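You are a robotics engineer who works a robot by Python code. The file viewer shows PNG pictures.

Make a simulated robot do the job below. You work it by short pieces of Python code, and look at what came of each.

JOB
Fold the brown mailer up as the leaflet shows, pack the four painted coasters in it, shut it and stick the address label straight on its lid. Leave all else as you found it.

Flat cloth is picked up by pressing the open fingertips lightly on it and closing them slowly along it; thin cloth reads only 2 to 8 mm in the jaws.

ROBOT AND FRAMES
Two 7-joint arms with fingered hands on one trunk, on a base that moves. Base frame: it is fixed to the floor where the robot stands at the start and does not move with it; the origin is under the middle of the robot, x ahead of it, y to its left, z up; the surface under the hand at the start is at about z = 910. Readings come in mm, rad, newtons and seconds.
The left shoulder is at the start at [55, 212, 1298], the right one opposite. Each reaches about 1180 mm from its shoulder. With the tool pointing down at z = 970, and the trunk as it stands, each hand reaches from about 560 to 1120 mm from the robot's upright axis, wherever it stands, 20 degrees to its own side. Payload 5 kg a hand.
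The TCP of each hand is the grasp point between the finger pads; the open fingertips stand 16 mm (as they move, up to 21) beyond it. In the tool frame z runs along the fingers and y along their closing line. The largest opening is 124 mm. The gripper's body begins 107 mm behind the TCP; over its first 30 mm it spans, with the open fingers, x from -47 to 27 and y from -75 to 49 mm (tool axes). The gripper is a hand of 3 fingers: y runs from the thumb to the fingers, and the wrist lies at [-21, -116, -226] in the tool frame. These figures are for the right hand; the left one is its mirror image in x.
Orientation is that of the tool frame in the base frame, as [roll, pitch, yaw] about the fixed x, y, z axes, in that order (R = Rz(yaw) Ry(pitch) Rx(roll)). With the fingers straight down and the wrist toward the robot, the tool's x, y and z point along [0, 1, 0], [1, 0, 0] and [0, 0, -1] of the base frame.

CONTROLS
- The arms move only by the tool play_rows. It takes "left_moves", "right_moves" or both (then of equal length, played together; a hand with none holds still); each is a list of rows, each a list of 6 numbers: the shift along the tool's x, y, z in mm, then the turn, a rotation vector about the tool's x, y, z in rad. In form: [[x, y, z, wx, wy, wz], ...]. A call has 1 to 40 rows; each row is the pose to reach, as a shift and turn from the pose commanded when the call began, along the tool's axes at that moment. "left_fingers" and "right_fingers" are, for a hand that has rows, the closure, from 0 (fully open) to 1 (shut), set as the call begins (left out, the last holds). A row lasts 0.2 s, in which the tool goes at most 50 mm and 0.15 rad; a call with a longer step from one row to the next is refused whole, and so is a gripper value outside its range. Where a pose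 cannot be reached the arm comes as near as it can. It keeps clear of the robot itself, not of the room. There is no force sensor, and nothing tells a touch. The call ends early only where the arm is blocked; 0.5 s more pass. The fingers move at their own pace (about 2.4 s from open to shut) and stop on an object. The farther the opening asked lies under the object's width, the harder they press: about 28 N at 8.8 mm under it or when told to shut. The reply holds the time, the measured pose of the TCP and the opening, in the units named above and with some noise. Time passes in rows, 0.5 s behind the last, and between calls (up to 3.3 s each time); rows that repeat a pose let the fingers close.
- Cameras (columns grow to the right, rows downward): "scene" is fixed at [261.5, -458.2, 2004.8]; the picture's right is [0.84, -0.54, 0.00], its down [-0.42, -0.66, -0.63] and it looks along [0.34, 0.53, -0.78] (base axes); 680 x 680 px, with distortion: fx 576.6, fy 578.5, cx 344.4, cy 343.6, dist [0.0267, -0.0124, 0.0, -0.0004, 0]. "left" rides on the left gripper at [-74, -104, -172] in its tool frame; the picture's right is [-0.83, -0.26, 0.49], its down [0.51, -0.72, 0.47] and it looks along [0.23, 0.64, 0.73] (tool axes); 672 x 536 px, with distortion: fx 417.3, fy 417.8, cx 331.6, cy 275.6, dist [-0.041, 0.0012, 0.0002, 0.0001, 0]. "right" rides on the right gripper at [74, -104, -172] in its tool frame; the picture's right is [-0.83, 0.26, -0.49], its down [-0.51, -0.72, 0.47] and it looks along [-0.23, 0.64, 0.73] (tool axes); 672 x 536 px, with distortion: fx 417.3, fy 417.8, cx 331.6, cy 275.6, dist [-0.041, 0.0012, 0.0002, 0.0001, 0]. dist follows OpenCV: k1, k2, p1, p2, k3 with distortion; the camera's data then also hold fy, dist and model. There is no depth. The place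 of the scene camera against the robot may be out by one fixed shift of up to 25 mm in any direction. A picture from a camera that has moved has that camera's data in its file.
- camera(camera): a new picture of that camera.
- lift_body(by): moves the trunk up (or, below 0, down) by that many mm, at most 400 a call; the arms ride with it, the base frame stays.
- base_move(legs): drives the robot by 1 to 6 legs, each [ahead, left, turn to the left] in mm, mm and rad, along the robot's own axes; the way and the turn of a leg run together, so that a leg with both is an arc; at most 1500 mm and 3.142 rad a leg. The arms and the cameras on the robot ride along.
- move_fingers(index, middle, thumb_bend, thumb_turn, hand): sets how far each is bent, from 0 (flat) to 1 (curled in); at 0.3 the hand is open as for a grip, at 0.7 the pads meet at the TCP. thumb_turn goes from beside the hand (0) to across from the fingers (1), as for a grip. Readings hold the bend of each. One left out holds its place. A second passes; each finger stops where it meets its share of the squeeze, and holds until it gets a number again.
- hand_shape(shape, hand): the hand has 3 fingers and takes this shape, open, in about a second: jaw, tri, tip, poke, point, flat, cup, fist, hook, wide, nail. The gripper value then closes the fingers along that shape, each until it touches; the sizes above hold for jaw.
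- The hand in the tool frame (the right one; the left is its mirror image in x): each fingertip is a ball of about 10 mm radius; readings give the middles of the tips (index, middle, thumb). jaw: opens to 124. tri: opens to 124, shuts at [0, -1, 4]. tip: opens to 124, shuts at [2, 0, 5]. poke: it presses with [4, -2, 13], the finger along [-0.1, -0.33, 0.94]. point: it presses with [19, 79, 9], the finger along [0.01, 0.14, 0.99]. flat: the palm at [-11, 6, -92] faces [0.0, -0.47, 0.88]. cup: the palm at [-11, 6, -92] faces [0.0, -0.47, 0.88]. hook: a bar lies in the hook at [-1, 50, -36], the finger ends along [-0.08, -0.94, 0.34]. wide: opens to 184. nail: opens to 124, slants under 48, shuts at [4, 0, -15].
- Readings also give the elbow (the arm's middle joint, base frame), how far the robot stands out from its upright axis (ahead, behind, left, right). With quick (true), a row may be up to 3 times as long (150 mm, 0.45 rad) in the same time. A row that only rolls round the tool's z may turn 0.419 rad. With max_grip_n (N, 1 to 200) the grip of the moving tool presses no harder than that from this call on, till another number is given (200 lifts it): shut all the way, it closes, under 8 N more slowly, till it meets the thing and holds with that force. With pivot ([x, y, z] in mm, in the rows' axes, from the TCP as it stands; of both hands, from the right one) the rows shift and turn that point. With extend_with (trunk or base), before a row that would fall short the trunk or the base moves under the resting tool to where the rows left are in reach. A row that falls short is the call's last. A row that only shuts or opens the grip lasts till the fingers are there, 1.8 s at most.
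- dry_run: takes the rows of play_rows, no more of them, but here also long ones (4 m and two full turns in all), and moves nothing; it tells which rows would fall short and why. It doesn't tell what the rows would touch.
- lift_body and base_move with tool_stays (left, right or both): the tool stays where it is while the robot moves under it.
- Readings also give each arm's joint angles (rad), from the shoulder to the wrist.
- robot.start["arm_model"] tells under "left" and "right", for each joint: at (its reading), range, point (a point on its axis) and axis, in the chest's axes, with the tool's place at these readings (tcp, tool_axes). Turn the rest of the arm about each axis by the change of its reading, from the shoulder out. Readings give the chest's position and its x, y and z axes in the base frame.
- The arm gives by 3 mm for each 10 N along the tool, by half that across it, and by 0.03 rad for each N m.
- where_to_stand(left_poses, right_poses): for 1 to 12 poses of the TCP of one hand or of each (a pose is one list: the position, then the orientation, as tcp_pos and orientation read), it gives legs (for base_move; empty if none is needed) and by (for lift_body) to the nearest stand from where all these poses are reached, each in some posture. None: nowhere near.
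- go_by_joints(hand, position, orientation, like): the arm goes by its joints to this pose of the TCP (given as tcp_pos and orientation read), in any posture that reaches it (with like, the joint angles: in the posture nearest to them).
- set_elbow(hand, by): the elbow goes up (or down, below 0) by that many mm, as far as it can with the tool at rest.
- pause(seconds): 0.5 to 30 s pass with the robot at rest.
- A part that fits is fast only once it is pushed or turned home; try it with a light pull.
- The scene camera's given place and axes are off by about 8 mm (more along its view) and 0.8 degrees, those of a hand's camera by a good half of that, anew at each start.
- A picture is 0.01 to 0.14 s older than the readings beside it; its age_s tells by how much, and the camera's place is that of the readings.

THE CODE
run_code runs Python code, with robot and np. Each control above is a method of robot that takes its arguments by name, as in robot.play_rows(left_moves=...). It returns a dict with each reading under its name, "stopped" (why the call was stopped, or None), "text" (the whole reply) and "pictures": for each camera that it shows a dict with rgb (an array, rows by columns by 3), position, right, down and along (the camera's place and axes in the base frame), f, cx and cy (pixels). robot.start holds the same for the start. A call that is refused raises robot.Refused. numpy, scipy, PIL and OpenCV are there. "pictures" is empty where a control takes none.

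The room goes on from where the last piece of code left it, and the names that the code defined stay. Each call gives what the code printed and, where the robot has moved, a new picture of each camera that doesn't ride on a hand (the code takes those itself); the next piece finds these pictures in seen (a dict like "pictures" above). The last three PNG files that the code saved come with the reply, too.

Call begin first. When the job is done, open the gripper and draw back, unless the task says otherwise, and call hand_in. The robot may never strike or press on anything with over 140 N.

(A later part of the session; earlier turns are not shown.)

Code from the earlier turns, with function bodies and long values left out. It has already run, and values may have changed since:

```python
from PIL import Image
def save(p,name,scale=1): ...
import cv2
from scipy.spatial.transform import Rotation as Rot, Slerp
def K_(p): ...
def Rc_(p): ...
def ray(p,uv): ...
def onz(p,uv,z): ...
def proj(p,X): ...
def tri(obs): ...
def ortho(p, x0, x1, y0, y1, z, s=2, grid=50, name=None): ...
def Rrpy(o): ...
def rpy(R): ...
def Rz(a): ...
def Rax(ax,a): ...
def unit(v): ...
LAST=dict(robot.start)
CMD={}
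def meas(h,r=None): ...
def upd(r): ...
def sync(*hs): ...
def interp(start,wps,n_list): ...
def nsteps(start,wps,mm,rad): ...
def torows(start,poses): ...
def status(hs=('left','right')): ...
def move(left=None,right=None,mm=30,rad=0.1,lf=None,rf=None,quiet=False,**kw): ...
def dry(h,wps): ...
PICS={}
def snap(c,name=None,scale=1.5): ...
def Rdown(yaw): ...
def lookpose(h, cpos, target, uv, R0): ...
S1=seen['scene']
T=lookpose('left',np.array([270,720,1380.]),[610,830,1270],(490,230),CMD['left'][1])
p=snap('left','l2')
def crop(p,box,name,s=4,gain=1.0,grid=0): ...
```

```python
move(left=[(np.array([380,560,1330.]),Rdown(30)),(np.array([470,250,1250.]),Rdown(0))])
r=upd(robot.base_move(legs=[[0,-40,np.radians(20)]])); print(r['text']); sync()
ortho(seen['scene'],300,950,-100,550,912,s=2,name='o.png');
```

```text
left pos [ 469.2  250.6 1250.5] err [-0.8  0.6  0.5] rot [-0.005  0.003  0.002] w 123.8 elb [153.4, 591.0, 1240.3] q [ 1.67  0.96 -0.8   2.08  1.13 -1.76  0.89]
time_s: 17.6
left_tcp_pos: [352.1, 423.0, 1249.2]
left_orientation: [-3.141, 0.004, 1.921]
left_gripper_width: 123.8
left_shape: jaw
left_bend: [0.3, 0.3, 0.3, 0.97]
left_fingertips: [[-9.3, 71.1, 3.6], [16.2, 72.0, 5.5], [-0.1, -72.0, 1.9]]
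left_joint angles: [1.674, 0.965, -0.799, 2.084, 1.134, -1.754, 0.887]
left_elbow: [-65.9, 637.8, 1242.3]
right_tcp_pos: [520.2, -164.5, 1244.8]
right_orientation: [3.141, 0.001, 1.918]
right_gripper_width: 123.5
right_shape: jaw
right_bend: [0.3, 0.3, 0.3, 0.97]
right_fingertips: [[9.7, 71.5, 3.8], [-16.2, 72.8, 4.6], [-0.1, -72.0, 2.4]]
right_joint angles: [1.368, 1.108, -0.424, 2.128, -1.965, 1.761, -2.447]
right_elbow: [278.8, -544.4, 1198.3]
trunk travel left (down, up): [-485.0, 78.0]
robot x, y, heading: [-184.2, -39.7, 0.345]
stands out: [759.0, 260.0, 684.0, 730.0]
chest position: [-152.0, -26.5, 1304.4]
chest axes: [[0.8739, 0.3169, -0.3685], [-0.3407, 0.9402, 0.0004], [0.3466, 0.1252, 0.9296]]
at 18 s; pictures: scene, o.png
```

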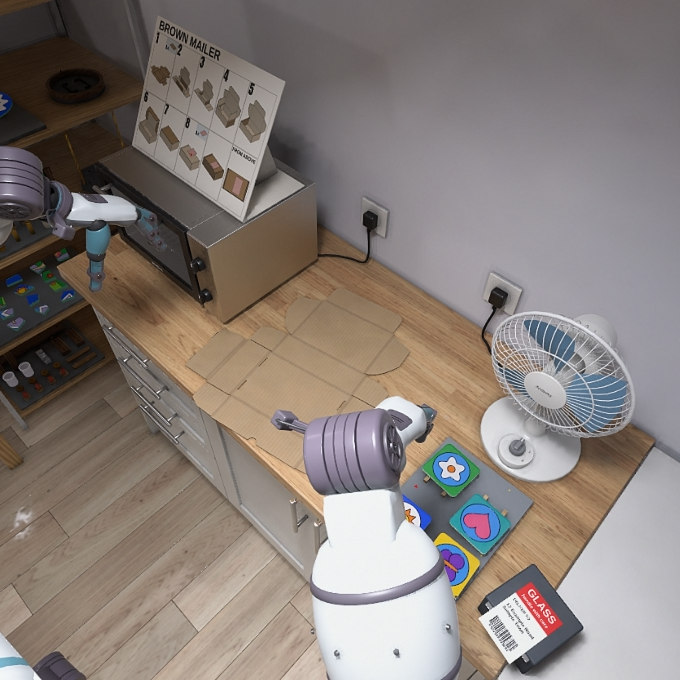

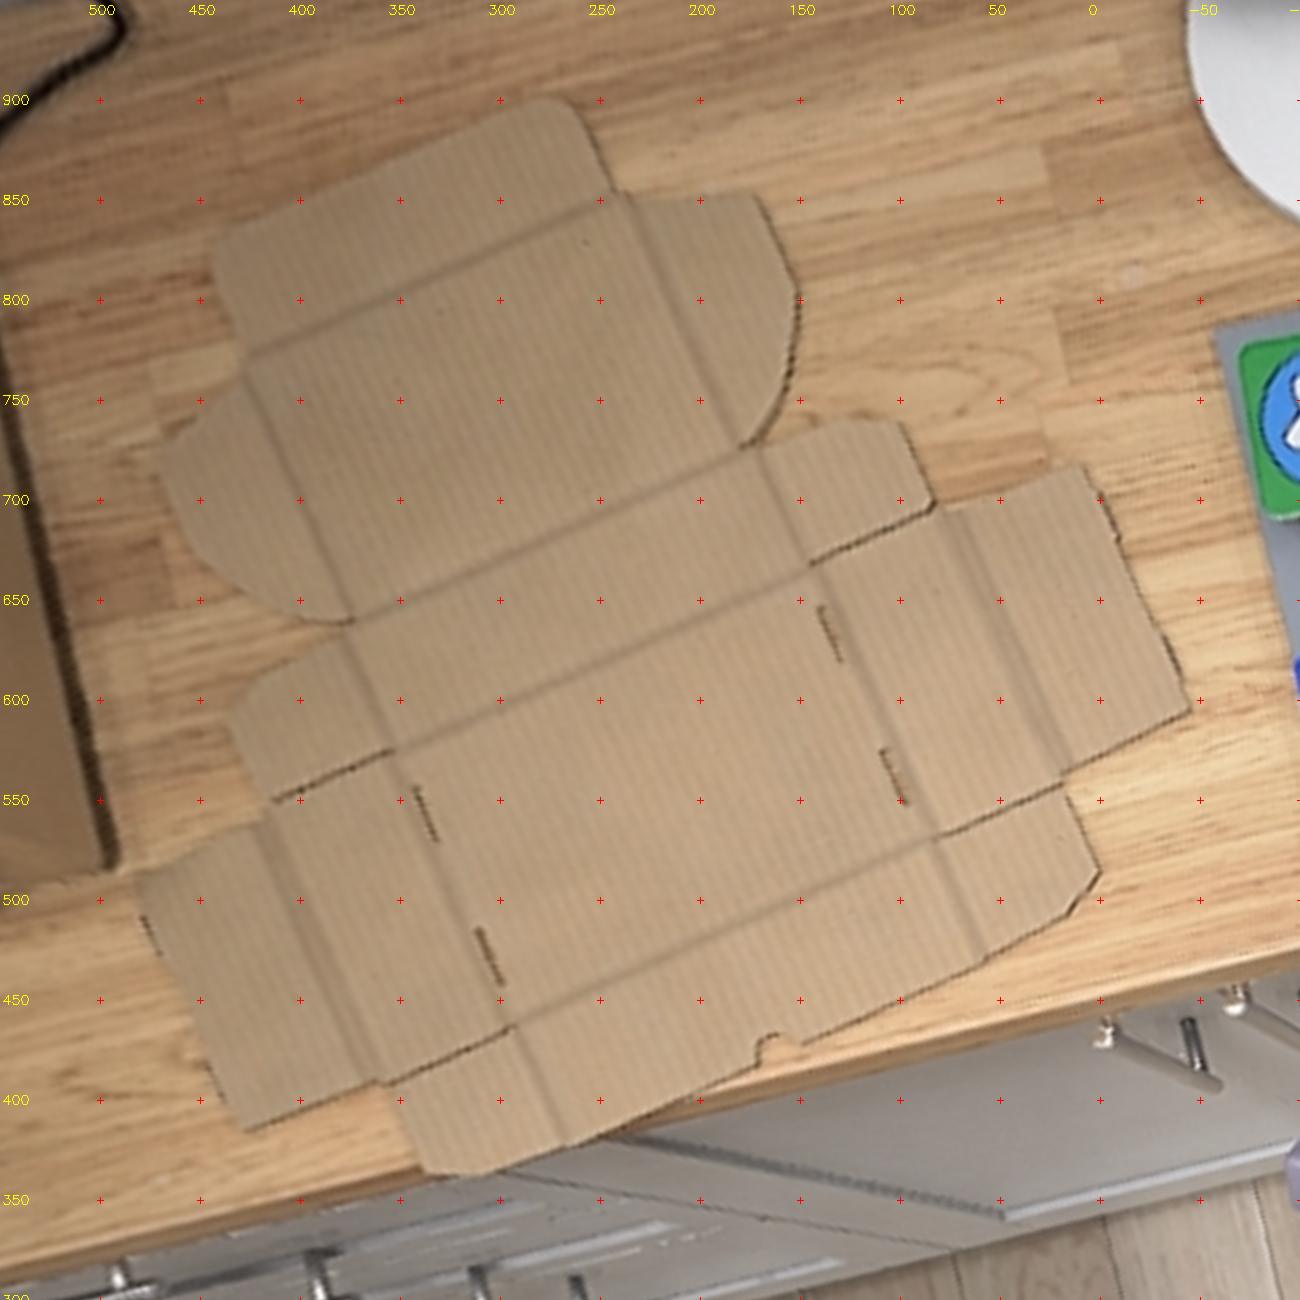

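```python
CAL=[]
move(right=(np.array([450,-330,1260.]),Rdown(20)))
T=lookpose('left',np.array([400,260,1330.]),[560,220,912],(500,270),Rdown(20))
print(T[0],rpy(T[1]))
dry('left',T)
move(left=T)
CAL.append(('left',snap('left','l3')))
```

```text
right pos [ 447.  -329.4 1260.3] err [-3.   0.6  0.3] rot [-0.001 -0.001 -0.002] w 123.6 elb [14.8, -675.2, 1420.6] q [ 1.18  1.92 -0.51  2.21 -1.48  1.11 -2.65]
[ 446.896  334.704 1136.042] [-2.933  0.089  1.855]
2 every row is in reach
left fingertips at the last pose, as now bent (base frame): [[515.0, 344.0, 1119.0], [509.0, 368.0, 1115.0], [378.0, 316.0, 1149.0]]
left pos [ 443.5  336.7 1136.1] err [-3.4  2.   0.1] rot [0.004 0.001 0.004] w 123.8 elb [32.8, 580.0, 1187.8] q [ 1.6   0.72 -0.92  1.86  1.11 -1.7   0.89]
at 22 s; pictures: scene, l3.png
```

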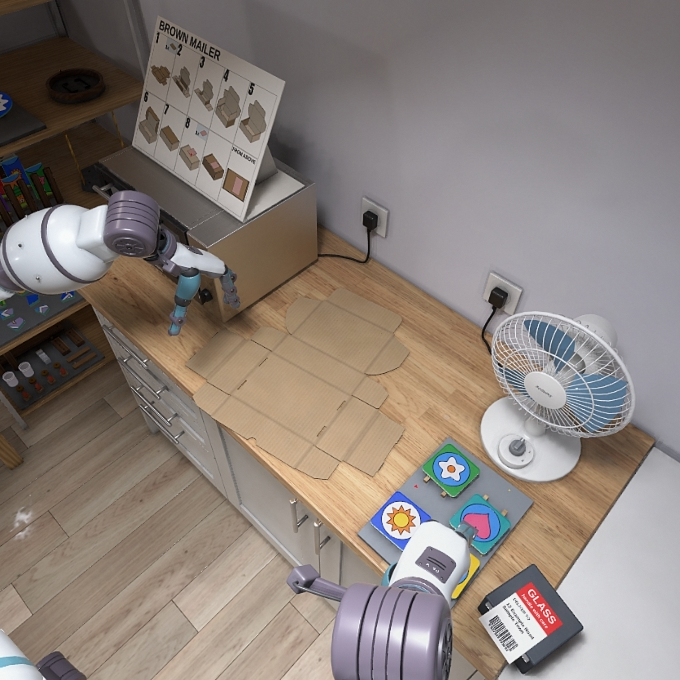

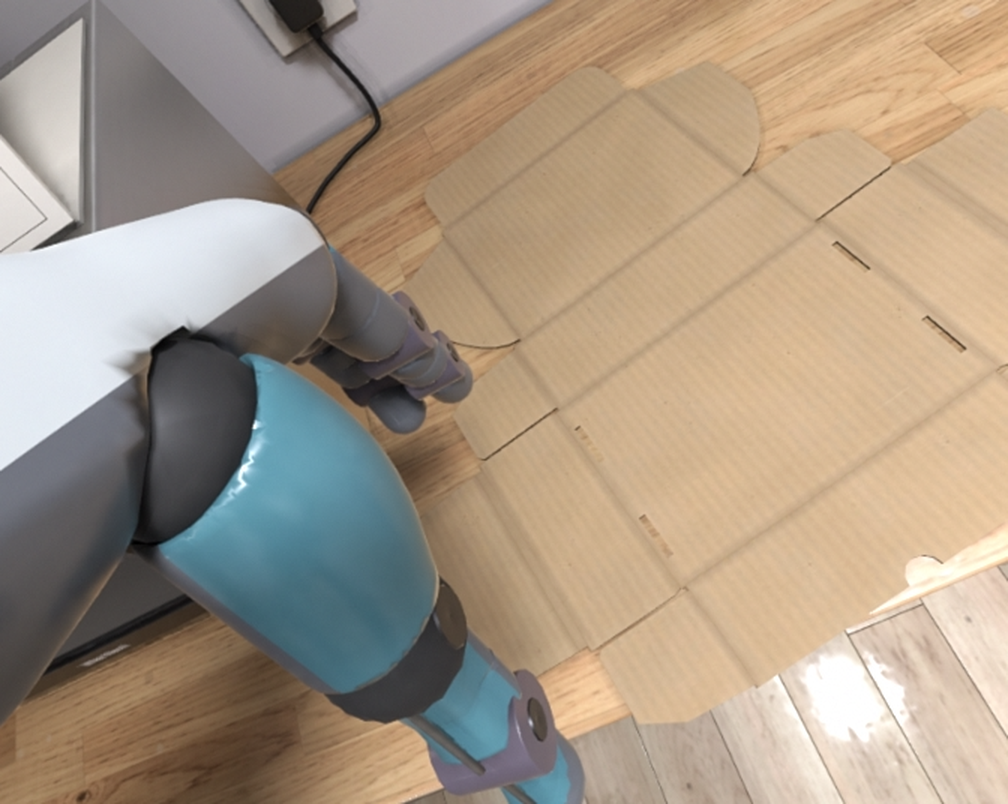

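```python
upd(robot.pause(seconds=1.0)); status()
def settle(t=0.5): upd(robot.pause(seconds=t))
CAL[0]=('left',snap('left'))
views=[([480,260,1250],[640,120,912],(480,250),20),([560,200,1230],[680,60,912],(480,250),-10),([560,60,1230],[700,150,912],(480,250),50),([450,130,1200],[640,100,912],(450,200),30),([640,260,1250],[740,140,912],(520,330),0)]
for i,(c,t,uv,yaw) in enumerate(views):
    T=lookpose('left',np.array(c,float),t,uv,Rdown(yaw)); print(T[0],rpy(T[1]))
    move(left=T); settle(1.0); status(['left'])
    CAL.append(('left',snap('left')))
def mosaic(ps,name,cols=3,s=0.75):
    ims=[cv2.resize(p['rgb'] if isinstance(p,dict) else p,(int(672*s),int(536*s)),interpolation=cv2.INTER_AREA) for p in ps]
    while len(ims)%cols: ims.append(np.zeros_like(ims[0]))
    Image.fromarray(np.vstack([np.hstack(ims[i:i+cols]) for i in range(0,len(ims),cols)])).save(name)
mosaic([p for h,p in CAL],'m.png')
```

```text
left pos [ 445.1  336.3 1137.8] err [-1.8  1.6  1.8] rot [-0.001 -0.001  0.002] w 123.8 elb [35.3, 579.8, 1188.2] q [ 1.6   0.72 -0.92  1.86  1.11 -1.7   0.89]
right pos [ 448.5 -328.9 1259.8] err [-1.5  1.1 -0.2] rot [ 0.001  0.001 -0.003] w 123.6 elb [16.3, -675.1, 1417.6] q [ 1.19  1.92 -0.51  2.21 -1.47  1.11 -2.65]
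[ 539.247  274.38  1045.837] [-2.905  0.35   1.712]
left pos [ 538.6  275.5 1046.3] err [-0.6  1.1  0.5] rot [-0.005  0.002  0.001] w 123.8 elb [73.0, 525.0, 1120.7] q [ 1.47  0.56 -0.89  1.58  1.18 -1.42  0.67]
left pos [ 537.3  277.8 1046.7] err [-1.9  3.4  0.9] rot [-0.003 -0.001  0.003] w 123.8 elb [75.0, 526.2, 1120.1] q [ 1.47  0.56 -0.89  1.58  1.18 -1.42  0.68]
[ 644.381  212.909 1034.775] [-2.99   0.199  1.266]
left pos [ 641.2  215.2 1034.1] err [-3.2  2.3 -0.7] rot [0.005 0.001 0.003] w 123.8 elb [175.6, 435.0, 1159.2] q [ 1.61  0.29 -0.99  1.19  1.21 -1.35  0.13]
left pos [ 642.2  213.4 1034.8] err [-2.2  0.5  0. ] rot [-0.    -0.001  0.002] w 123.8 elb [175.6, 435.0, 1159.2] q [ 1.6   0.29 -0.99  1.19  1.21 -1.35  0.13]
[ 563.194  166.176 1045.295] [-3.014  0.037  2.408]
left pos [ 561.7  166.2 1046.6] err [-1.5  0.   1.3] rot [-0.003 -0.002  0.007] w 123.8 elb [181.5, 417.6, 1146.0] q [ 1.59  0.26 -1.12  1.61  0.67 -1.9   1.53]
left pos [ 562.5  166.1 1045.6] err [-0.7 -0.1  0.3] rot [-0.001  0.002  0.005] w 123.8 elb [180.9, 418.1, 1146.3] q [ 1.59  0.26 -1.12  1.6   0.67 -1.9   1.52]
[498.891 184.754 999.972] [-2.926  0.209  1.92 ]
left pos [ 495.3  186.1 1001.8] err [-3.6  1.3  1.8] rot [ 0.002 -0.002  0.006] w 123.8 elb [88.8, 503.3, 1100.8] q [ 1.44  0.5  -1.03  1.82  0.88 -1.55  1.13]
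left pos [ 495.2  185.6 1001.4] err [-3.7  0.8  1.4] rot [-0.003  0.003  0.003] w 123.8 elb [88.8, 503.3, 1100.8] q [ 1.44  0.5  -1.03  1.82  0.88 -1.55  1.13]
[ 729.321  282.052 1057.815] [-3.046  0.241  1.474]
left pos [ 728.1  281.4 1058.6] err [-1.2 -0.7  0.8] rot [-0.003  0.005 -0.   ] w 123.8 elb [206.1, 398.5, 1201.2] q [ 1.7   0.2  -0.94  0.83  1.18 -1.24  0.1 ]
left pos [ 728.6  282.2 1057.7] err [-0.7  0.1 -0.1] rot [-0.     0.001  0.002] w 123.8 elb [205.9, 398.6, 1198.0] q [ 1.7   0.2  -0.94  0.84  1.18 -1.24  0.11]
at 37 s; pictures: scene, m.png
```

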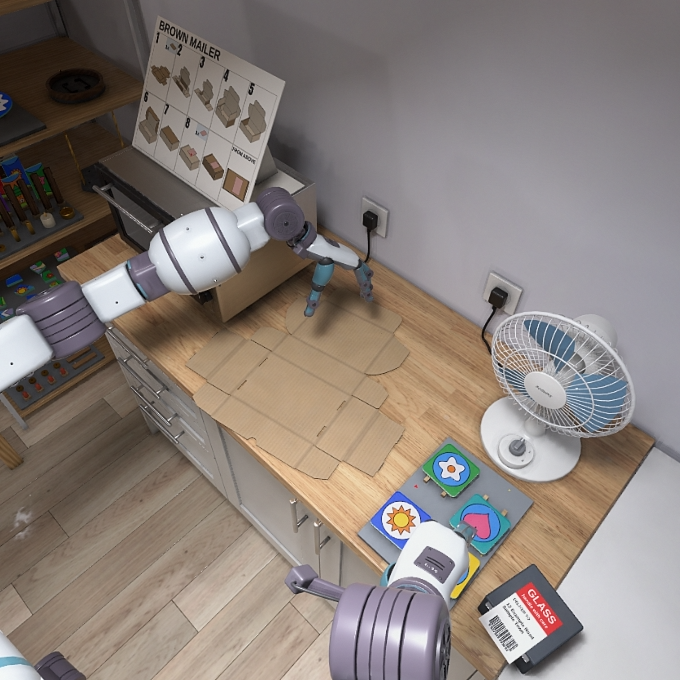

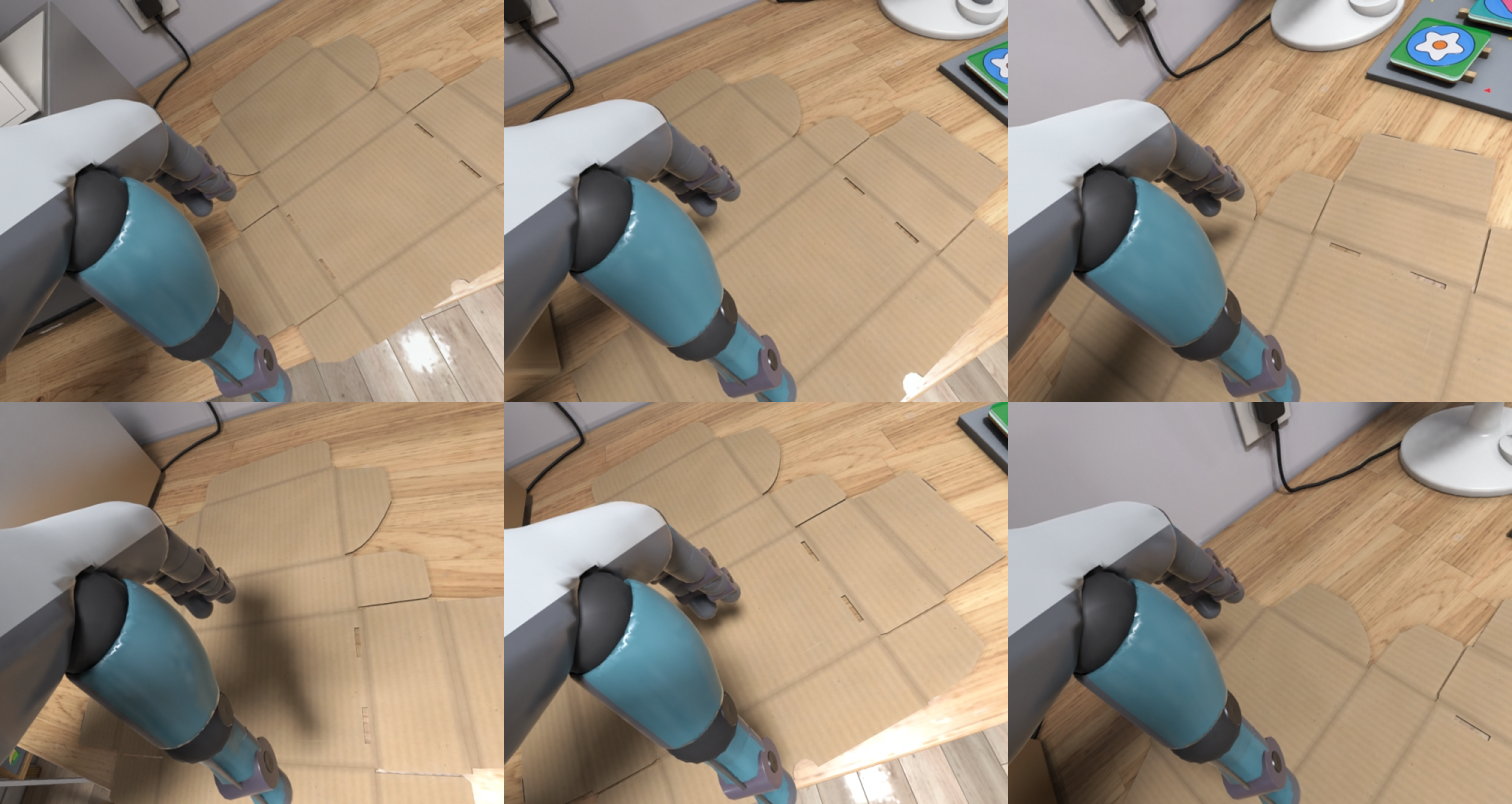

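```python
move(left=[(np.array([620,260,1150.]),Rdown(10)),(np.array([380,400,1200.]),Rdown(20))])
views=[([470,-200,1300],[650,-150,912],(190,270),10),([470,-40,1270],[640,60,912],(190,250),20),([520,80,1230],[640,180,912],(190,250),45),([560,140,1230],[700,40,912],(190,250),-10),([450,40,1200],[640,60,912],(220,200),10),([600,60,1250],[700,140,912],(150,330),30)]
for i,(c,t,uv,yaw) in enumerate(views):
    T=lookpose('right',np.array(c,float),t,uv,Rdown(yaw)); print(T[0],rpy(T[1]))
    move(right=T,quiet=True); settle(0.5); status(['right'])
    CAL.append(('right',snap('right')))
mosaic([p for h,p in CAL[6:]],'m.png')
```

```text
left pos [ 379.5  398.9 1196.6] err [-0.5 -1.1 -3.4] rot [-0.     0.004 -0.004] w 123.9 elb [-45.1, 627.0, 1221.8] q [ 1.64  0.92 -0.88  2.09  1.05 -1.7   0.93]
[ 566.086 -259.684 1117.28 ] [-3.026  0.013  1.745]
right pos [ 565.1 -258.5 1116.9] err [-1.   1.2 -0.4] rot [ 0.001 -0.003  0.005] w 123.6 elb [203.2, -607.9, 1207.5] q [ 1.08  1.3  -0.44  2.02 -2.    1.52 -2.44]
[ 576.186  -76.777 1086.824] [-3.037 -0.006  1.933]
right pos [ 576.   -75.7 1085.3] err [-0.2  1.1 -1.5] rot [ 0.001 -0.002  0.001] w 123.6 elb [308.4, -478.6, 1126.4] q [ 1.27  0.92 -0.63  1.97 -2.19  1.64 -2.45]
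[ 640.487   64.673 1052.717] [-2.997  0.105  2.307]
right pos [ 640.2   65.9 1051.9] err [-0.3  1.2 -0.8] rot [ 0.004 -0.001 -0.006] w 123.6 elb [367.3, -339.2, 1119.6] q [ 1.43  0.63 -0.81  1.65 -2.25  1.56 -2.84]
[ 602.146    4.214 1068.857] [-3.011  0.249  1.261]
right pos [ 601.3    4.2 1066.3] err [-0.8 -0.  -2.6] rot [ 0.    -0.002  0.003] w 123.6 elb [395.5, -349.0, 1251.9] q [ 1.81  0.7  -1.37  1.71 -2.19  1.94 -1.69]
[ 538.214  -41.655 1021.865] [-2.995  0.098  1.684]
right pos [ 538.5  -41.3 1021.2] err [ 0.3  0.4 -0.7] rot [-0.002 -0.001 -0.001] w 123.6 elb [338.3, -474.6, 1247.4] q [ 1.76  0.98 -1.41  2.03 -2.17  1.55 -1.9 ]
[ 720.482   44.271 1072.749] [-3.093  0.005  2.096]
right pos [ 719.3   44.4 1069.5] err [-1.2  0.1 -3.2] rot [ 0.     0.005 -0.002] w 123.6 elb [385.2, -385.9, 1252.0] q [ 1.8   0.78 -1.34  1.48 -1.99  1.18 -2.58]
at 57 s; pictures: scene, m.png
```

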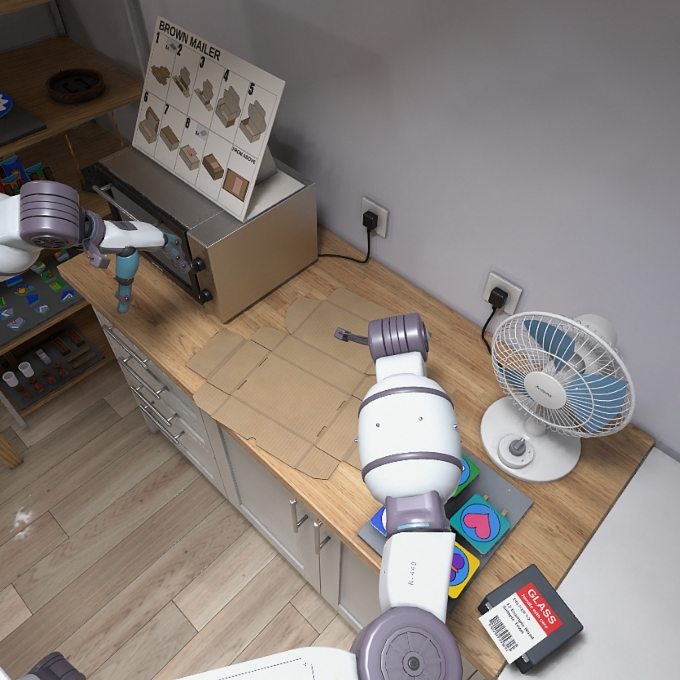

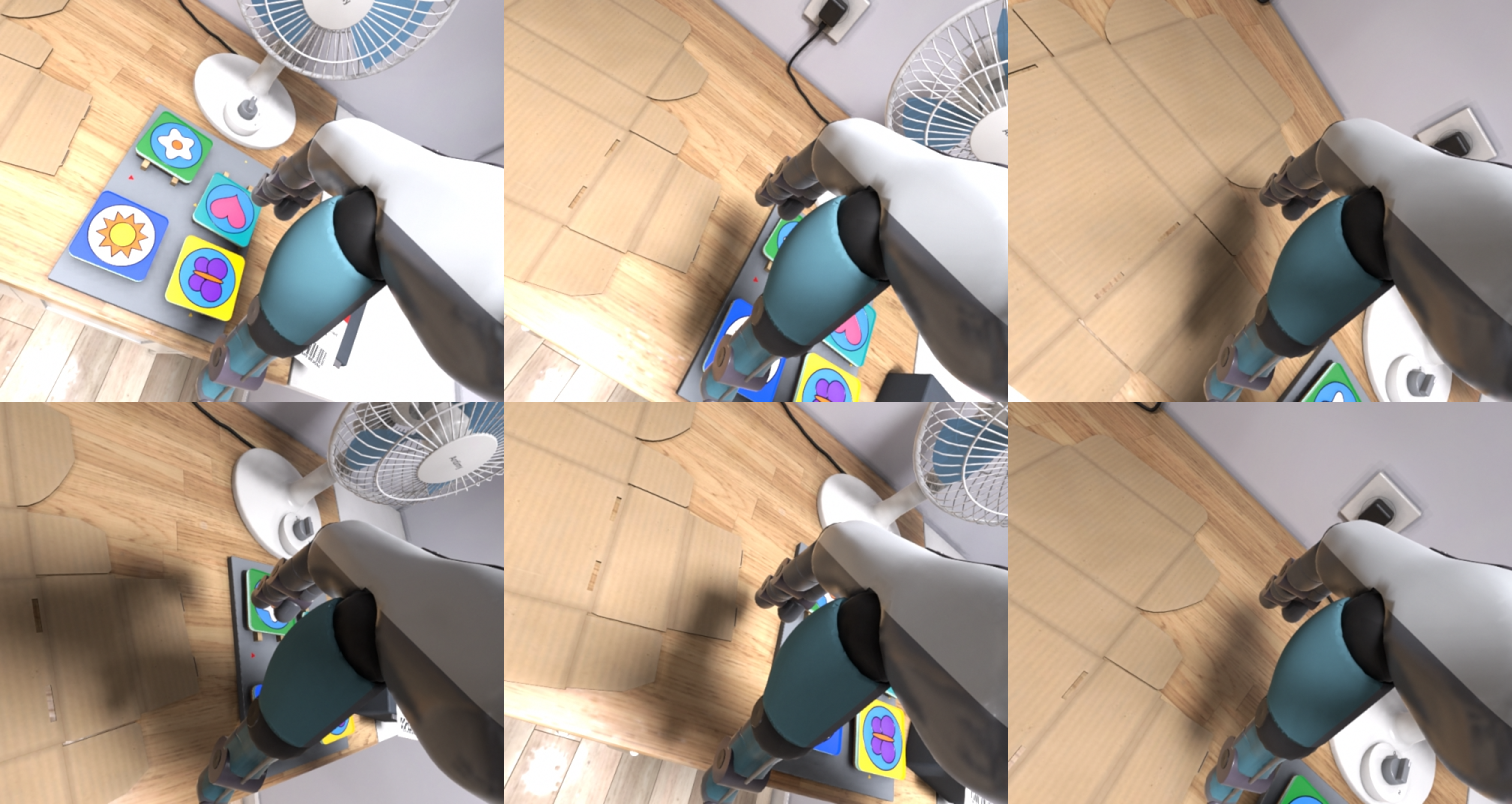

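```python
from scipy.optimize import least_squares
import copy
def handmask(h):
    m=np.ones((536,672),np.uint8)*255
    poly=np.array([[0,160],[150,125],[215,135],[240,165],[290,195],[325,250],[305,280],[285,300],[305,380],[375,450],[400,536],[270,536],[200,470],[90,375],[0,490]])
    if h=='right': poly=np.c_[668-poly[:,0],poly[:,1]+15]; poly=np.r_[poly[:-1],[[672,536],[690,536]]]
    cv2.fillPoly(m,[poly.astype(np.int32)],0); m=cv2.erode(m,np.ones((15,15)))
    return m
IM=[(h,p) for h,p in CAL]+[('scene',S1),('left',robot.start['pictures'].get('left',None))][:1]
X0,X1,Y0,Y1=350,1050,-120,520
sc=1.5
planemask=np.zeros((int((X1-X0)*sc),int((Y1-Y0)*sc)),np.uint8)
pp=np.array([[365,330],[520,480],[880,480],[990,400],[1020,100],[820,-30],[490,-100],[470,-90]])
cv2.fillPoly(planemask,[np.c_[(Y1-pp[:,1])*sc,(X1-pp[:,0])*sc].astype(np.int32)],255)
O=[]
for h,p in IM:
    o=ortho(p,X0,X1,Y0,Y1,911,s=sc,grid=0)
    q=dict(p); q['rgb']=np.dstack([handmask(h)]*3) if h!='scene' else np.full((680,680,3),255,np.uint8)
    m=cv2.erode((ortho(q,X0,X1,Y0,Y1,911,s=sc,grid=0)[...,0]>250).astype(np.uint8)*255,np.ones((49,49)))&planemask
    g=cv2.cvtColor(o,cv2.COLOR_RGB2GRAY).astype(np.float32)
    g=cv2.GaussianBlur(g,(0,0),1.2)-cv2.GaussianBlur(g,(0,0),8)
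    O.append((g,m))
M=[]
for i in range(len(IM)):
    g,m=O[i]
    pts=cv2.goodFeaturesToTrack(g,80,0.002,25,mask=m,blockSize=15)
    if pts is None: continue
    for j in range(len(IM)):
        if j<=i: continue
        g2,m2=O[j]
        for (u,v) in pts.reshape(-1,2).astype(int):
            w=22;s_=36
            if not m2[v,u] or min(u,v)<w+s_ or u+w+s_>=g.shape[1] or v+w+s_>=g.shape[0]: continue
            r=cv2.matchTemplate(g2[v-w-s_:v+w+s_+1,u-w-s_:u+w+s_+1],g[v-w:v+w+1,u-w:u+w+1],cv2.TM_CCOEFF_NORMED)
            _,mx,_,(a,b)=cv2.minMaxLoc(r)
            if mx<0.72 or min(a,b)<1 or max(a,b)>=2*s_: continue
            r2=r.copy(); r2[max(0,b-5):b+6,max(0,a-5):a+6]=0
            if r2.max()>mx-0.06: continue
            da=0.5*(r[b,a-1]-r[b,a+1])/(r[b,a-1]-2*mx+r[b,a+1]); db=0.5*(r[b-1,a]-r[b+1,a])/(r[b-1,a]-2*mx+r[b+1,a])
            u2,v2=u+a-s_+da,v+b-s_+db
            M.append((i,j,[X1-v/sc,Y1-u/sc,911],[X1-v2/sc,Y1-u2/sc,911]))
print(len(M),np.bincount([m[0] for m in M]+[m[1] for m in M]))
I=np.array([m[0] for m in M]);J=np.array([m[1] for m in M])
def camdir(i,P): p=IM[i][1]; return Rc_(p)@unit(np.array(P)-p['position'])
DI=np.array([camdir(m[0],m[2]) for m in M]);DJ=np.array([camdir(m[1],m[3]) for m in M])
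print('before',np.median([np.linalg.norm(np.array(m[2])-m[3]) for m in M]))
idx={'left':0,'right':1,'scene':2}
def poses(x):
    Ps=[];Rs=[]
    for k,(h,p) in enumerate(IM):
        c=x[6*idx[h]:6*idx[h]+6]; n=x[19+6*k:25+6*k]
        R=Rc_(p).T
        Ps.append(p['position']+R@c[:3]+n[:3]); Rs.append(Rot.from_rotvec(n[3:]).as_matrix()@R@Rot.from_rotvec(c[3:]).as_matrix())
    return np.array(Ps),np.array(Rs)
def res(x,raw=False):
    Ps,Rs=poses(x); z=910+x[18]
    def hit(I,D):
        d=np.einsum('nij,nj->ni',Rs[I],D); return Ps[I]+d*((z-Ps[I,2])/d[:,2])[:,None]
    e=(hit(I,DI)-hit(J,DJ))[:,:2]
    if raw: return e
    nn=np.linalg.norm(e,axis=1,keepdims=True)+1e-9
    e=e/nn*np.sqrt(np.log1p((nn/0.7)**2))
    pr=np.r_[[3]*3,[0.006]*3,[3]*3,[0.006]*3,[15]*3,[0.012]*3,4,np.tile([0.7]*3+[0.002]*3,len(IM))]
    return np.r_[e.ravel(),x/pr]
sol=least_squares(res,np.zeros(19+6*len(IM)),x_scale='jac'); xx=sol.x
print('after',np.percentile(np.linalg.norm(res(xx,True),axis=1),[50,80,95]))
print(xx[:6],xx[6:12],xx[12:18],xx[18]); print(xx[19:].reshape(-1,6))
print(np.sqrt(np.diag(np.linalg.inv(sol.jac.T@sol.jac)))[:19])
```

```text
3147 [398 491 507 438 494 475 487 571 227 520 515 462 709]
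before 7.818581219488973
after [0.398 0.746 1.452]
[ 3.974  5.169  5.733  0.008  0.011 -0.003] [ 3.156 -2.3   -7.595 -0.005  0.002  0.002] [-19.358   9.081   6.393   0.006   0.02   -0.017] 2.7938967236089343
[[ 0.085  0.22  -0.796 -0.002  0.001 -0.001]
 [ 0.108 -0.184 -0.077 -0.     0.    -0.002]
 [-0.014 -0.041  0.356  0.001 -0.003  0.   ]
 [ 0.794 -0.421 -0.576 -0.003  0.001  0.002]
 [ 0.221  0.264 -0.391 -0.    -0.001 -0.   ]
 [-0.901  0.959  0.803  0.    -0.001  0.001]
 [-0.231  0.952  0.007  0.001  0.     0.001]
 [ 0.186  0.006 -0.034  0.    -0.001  0.001]
 [-0.944 -0.52  -0.053 -0.002  0.001 -0.002]
 [ 0.026 -1.052  0.043 -0.    -0.002 -0.002]
 [ 1.084  0.234  1.034 -0.    -0.    -0.   ]
 [-0.376 -0.436 -0.378  0.     0.     0.002]
 [-0.039  0.017 -0.023 -0.    -0.001  0.   ]]
[0.834 1.029 1.274 0.001 0.001 0.002 1.062 0.927 1.173 0.001 0.001 0.002 1.724 1.693 2.542 0.002 0.002 0.002 1.551]
at 57 s; pictures: none, as the robot has not moved
```

```python
CORR={h:xx[6*i:6*i+6].copy() for h,i in idx.items()}
def fix(p,h):
    if p.get('fixed'): return p
    q=dict(p); c=CORR[h]; R=Rc_(p).T
    q['raw']=(np.array(p['position']),R.copy())
    q['position']=np.array(p['position'])+R@c[:3]; R2=R@Rot.from_rotvec(c[3:]).as_matrix()
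    q['right'],q['down'],q['along']=R2.T; q['fixed']=True; q['cam']=h
    return q
Ps,Rs=poses(xx); IMF=[]
for k,(h,p) in enumerate(IM):
    q=dict(p); q['position']=Ps[k]; q['right'],q['down'],q['along']=Rs[k].T; q['fixed']=True; q['cam']=h; IMF.append(q)
def snap(c,name=None,scale=1.5):
    r=upd(robot.camera(camera=c)); p=fix(r['pictures'][c],c)
    p['tcp']={h:meas(h) for h in ('left','right')}
    p['tips']={h:np.array(LAST[h+'_fingertips']) for h in ('left','right')}
    if name: PICS[name]=p; save(p,name+'.png',scale)
    return p
def orthoF(p,org,ang,u0,u1,v0,v1,z,s=2,grid=50,name=None):
    q=dict(p); R=Rz(ang); q['position']=R.T@(p['position']-np.r_[org[:2],0])
    for k in ('right','down','along'): q[k]=R.T@p[k]
    return ortho(q,u0,u1,v0,v1,z,s,grid,name)
org=np.array([553,220]);ang=24
a=orthoF(IMF[0],org,ang,-160,360,-280,280,913.5,s=2.4,name='a.png')
a=orthoF(IMF[4],org,ang,-160,200,-280,80,913.5,s=3.5,name='b.png')
a=orthoF(IMF[-1],org,ang,-160,360,-280,280,913.5,s=2.4,name='c.png')
```

```text
at 57 s; pictures: a.png, b.png, c.png
```

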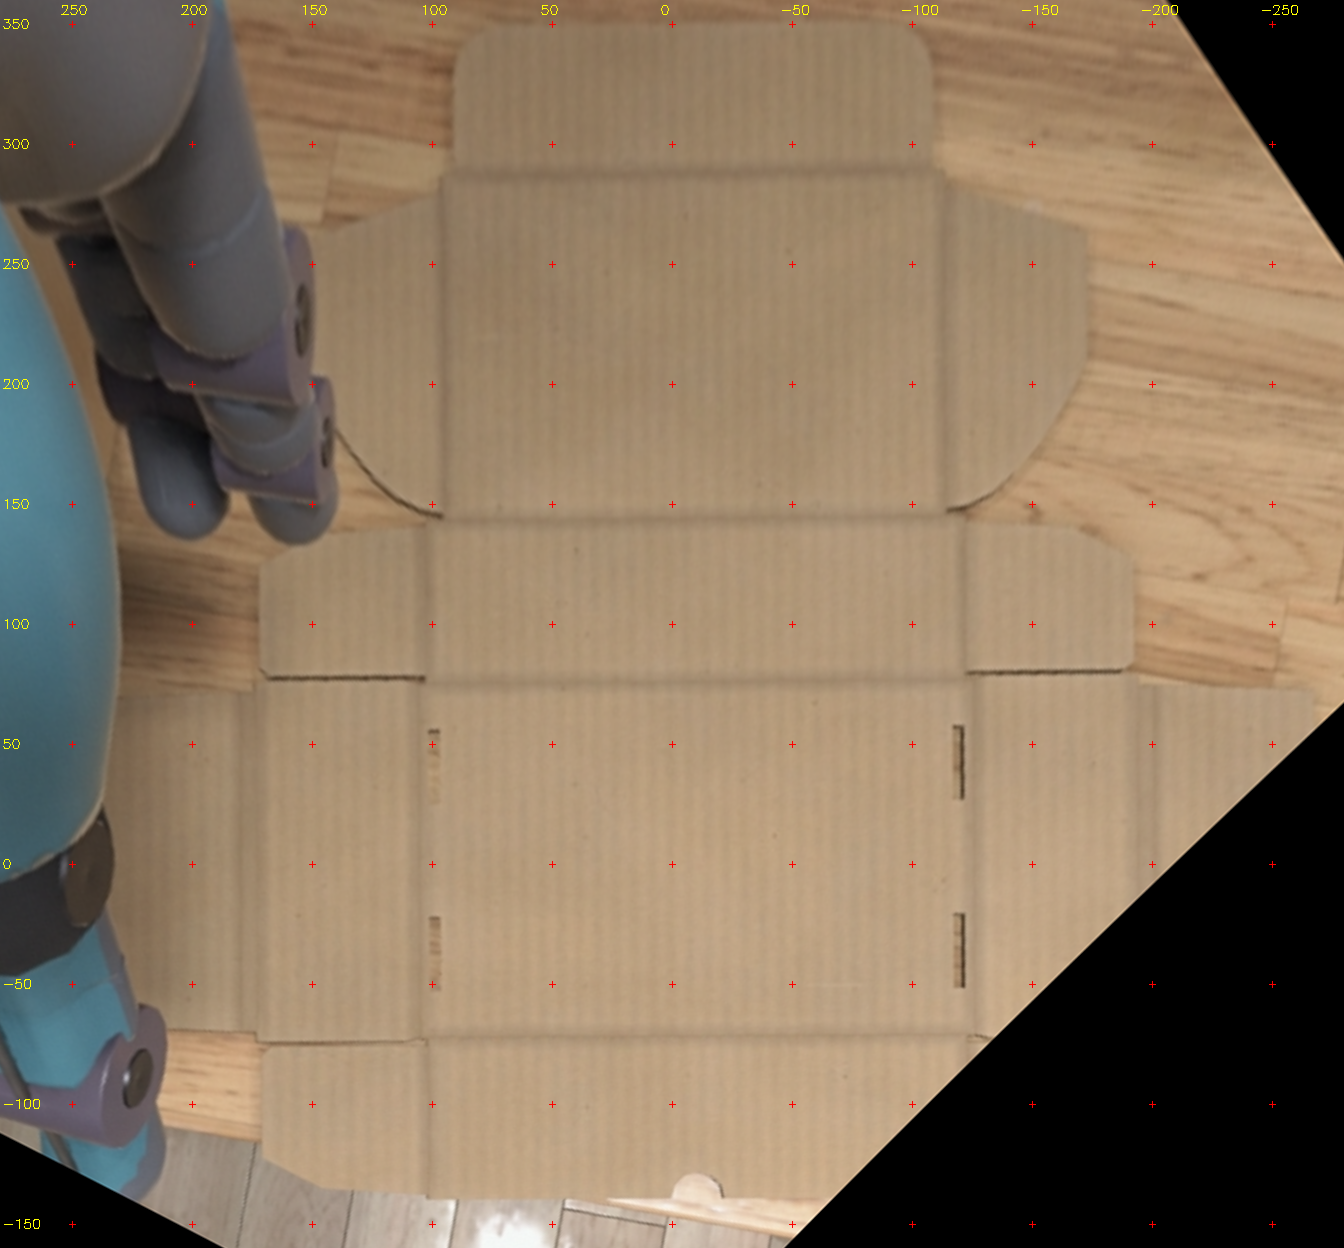

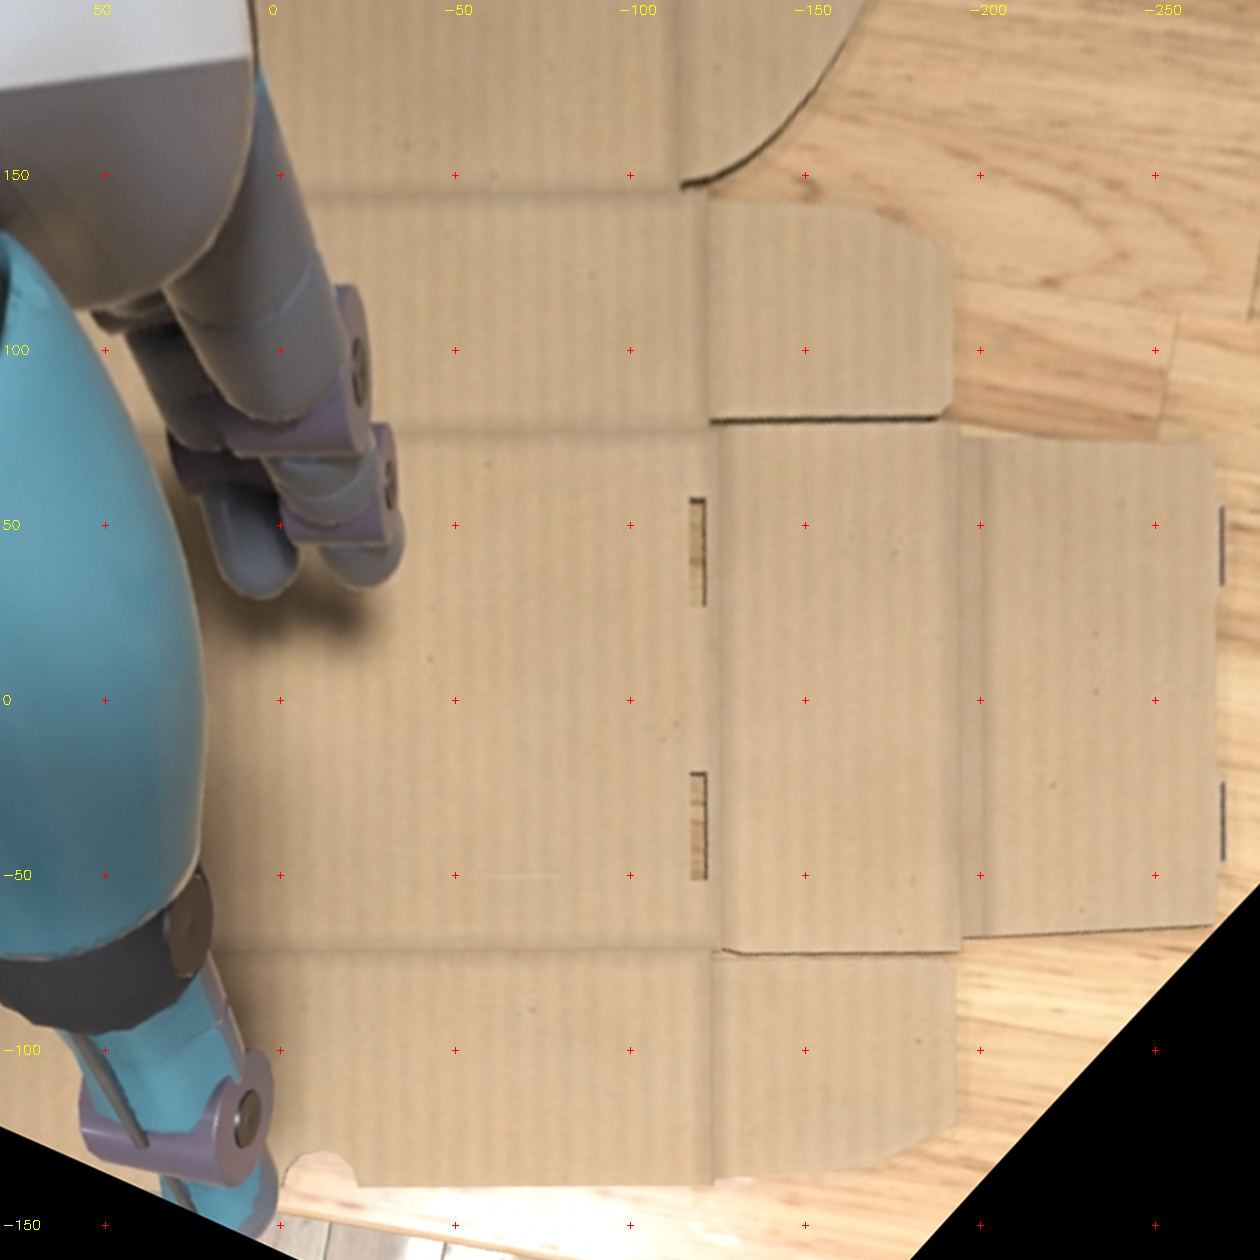

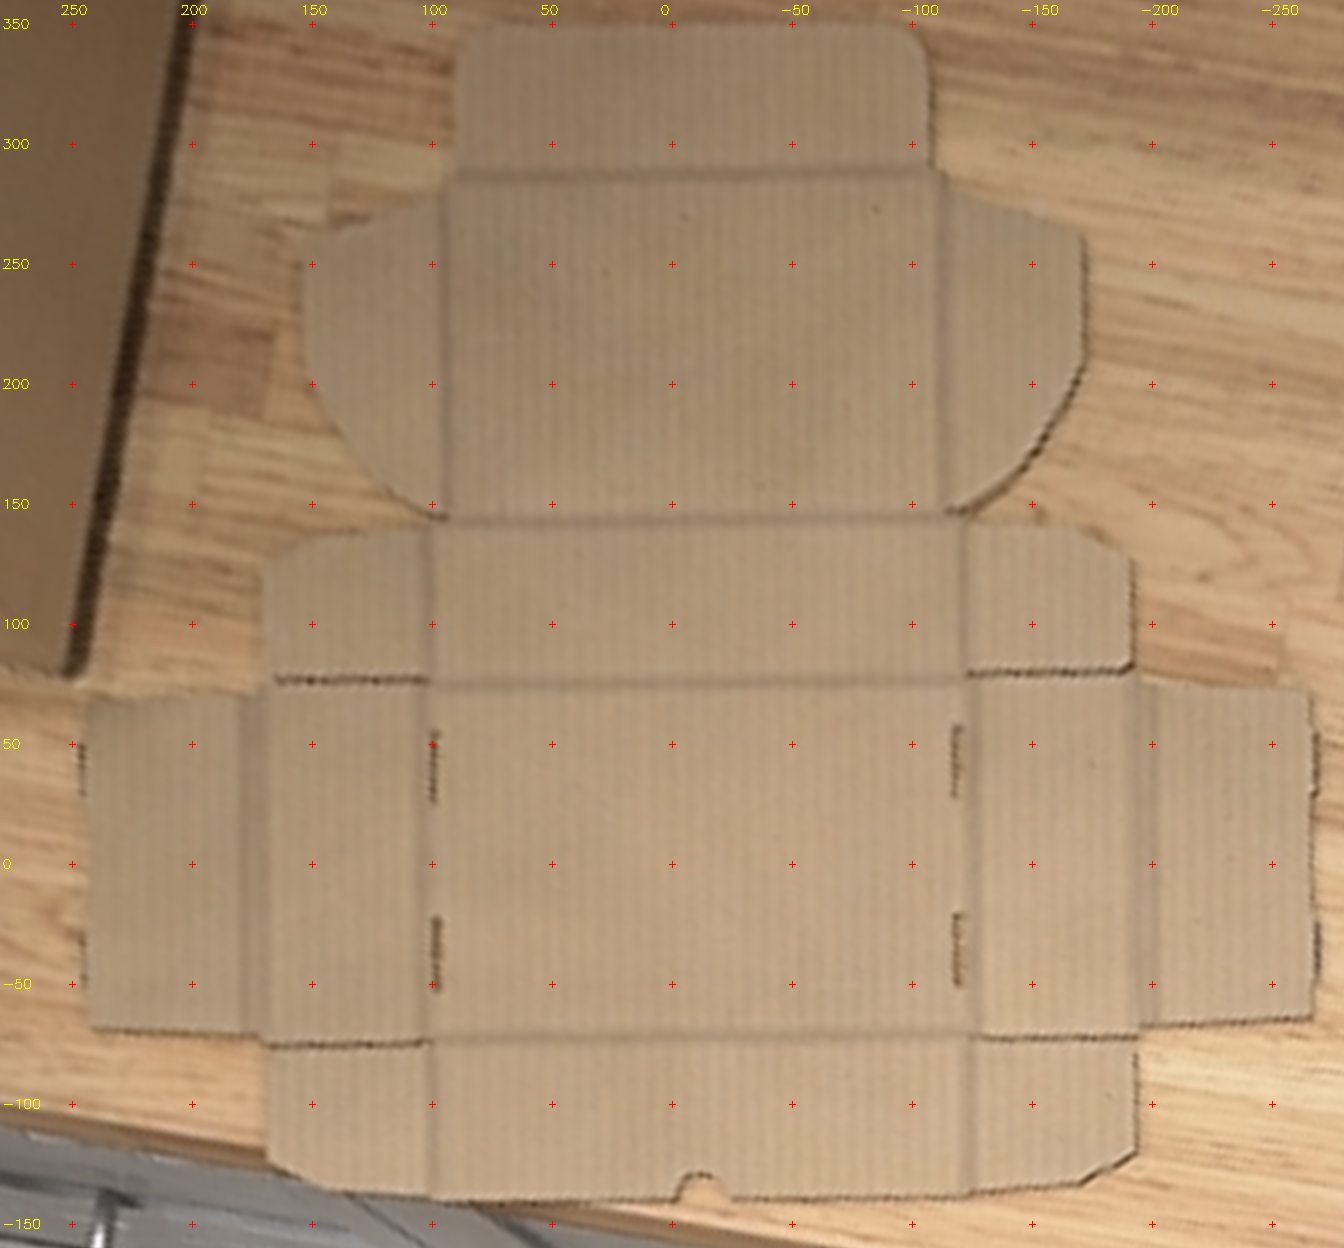

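```python
ANG=24.4; ORG=np.array([553,220,0.])+Rz(24)@np.array([2,-10.3,0])
def B(u,v,z): return ORG+Rz(ANG)@np.array([u,v,z],float)
def toB(P): return (np.array(P,float)-ORG)@Rz(ANG)
print(ORG)
move(right=(B(0,-130,1080),Rdown(24)))
tgt=B(0,-130,1130)
T=lookpose('left',B(-130,150,1200),tgt,(500,230),Rdown(-30)@Rax([1,0,0],-35))
print(toB(T[0]),rpy(T[1]),toB(T[0]+T[1]@[21,-116,-226]))
dry('left',T)
```

```text
[559.016 211.404   0.   ]
right pos [ 610.8   92.8 1077.2] err [-1.9 -0.2 -2.8] rot [0.001 0.001 0.001] w 123.6 elb [381.9, -393.7, 1250.0] q [ 1.79  0.79 -1.36  1.8  -2.17  1.31 -2.18]
[  37.724   32.9   1140.37 ] [2.41  0.027 1.018] [ -75.145  242.907 1230.541]
3 every row is in reach
left fingertips at the last pose, as now bent (base frame): [[622.0, 222.0, 1185.0], [636.0, 242.0, 1185.0], [534.0, 284.0, 1091.0]]
at 59 s; pictures: scene
```

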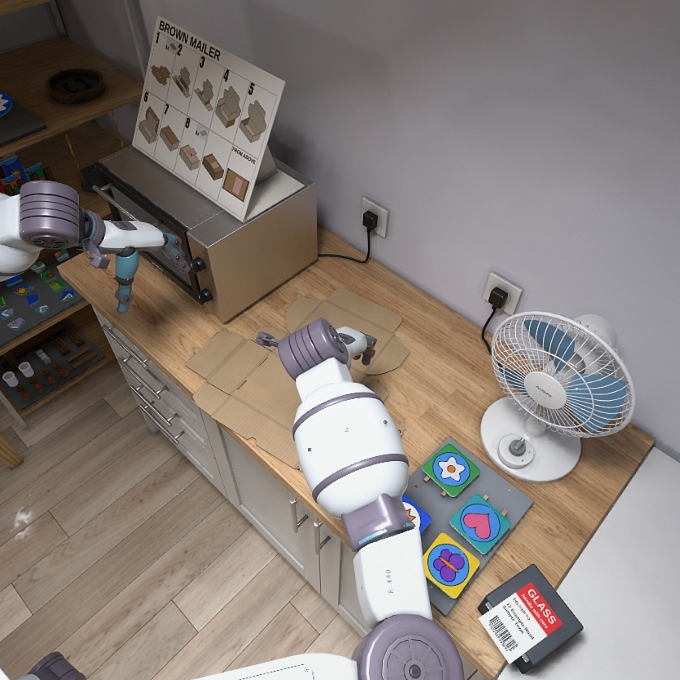

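```python
move(left=T)
ims=[];SH={}
def shape(h,s):
    r=upd(robot.hand_shape(shape=s,hand=h)); print(s,r[h+'_fingertips'],r[h+'_bend'],r[h+'_gripper_width'],r['stopped']); return r
def grip(h,val,rows=1,**kw):
    r=upd(robot.play_rows(**{h+'_moves':[[0]*6]*rows,h+'_fingers':val},**kw))
    print('grip',val,r[h+'_fingertips'],r[h+'_bend'],r[h+'_gripper_width'],r['stopped']); return r
for s in ['jaw','poke','point','flat','hook','nail']:
    shape('right',s); SH[s]=snap('left'); ims.append(SH[s])
mosaic(ims,'m.png')
```

```text
left pos [ 578.8  257.6 1141.7] err [-1.   0.7  1.3] rot [-0.001 -0.     0.   ] w 123.9 elb [-1.7, 573.4, 1117.1] q [ 1.39  0.74 -0.94  1.77  1.34 -0.49 -0.1 ]
jaw [[9.7, 71.5, 3.8], [-16.2, 72.8, 4.6], [-0.1, -72.0, 2.4]] [0.3, 0.3, 0.3, 0.97] 123.6 None
poke [[2.8, 12.5, 7.0], [-12.5, -4.3, -54.9], [52.0, 45.5, -36.7]] [0.62, 0.92, 0.0, 0.1] 0.1 None
point [[19.7, 80.1, -1.0], [-14.1, -8.6, -67.4], [23.7, 40.3, -32.9]] [0.27, 0.99, 0.98, 0.61] 0.1 None
flat [[16.0, 115.9, -26.9], [-15.7, 121.4, -15.5], [52.0, 69.4, -58.2]] [0.02, 0.05, 0.33, 0.18] 119.0 None
hook [[12.3, 43.9, -19.3], [-15.1, 50.5, -8.8], [61.0, 61.0, -52.8]] [0.57, 0.47, 0.34, 0.12] 39.8 None
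nail [[0.5, 68.6, 4.1], [-13.2, -2.4, -51.6], [5.7, -66.9, 4.1]] [0.32, 0.9, 0.33, 0.94] 111.9 None
at 69 s; pictures: scene, m.png
```

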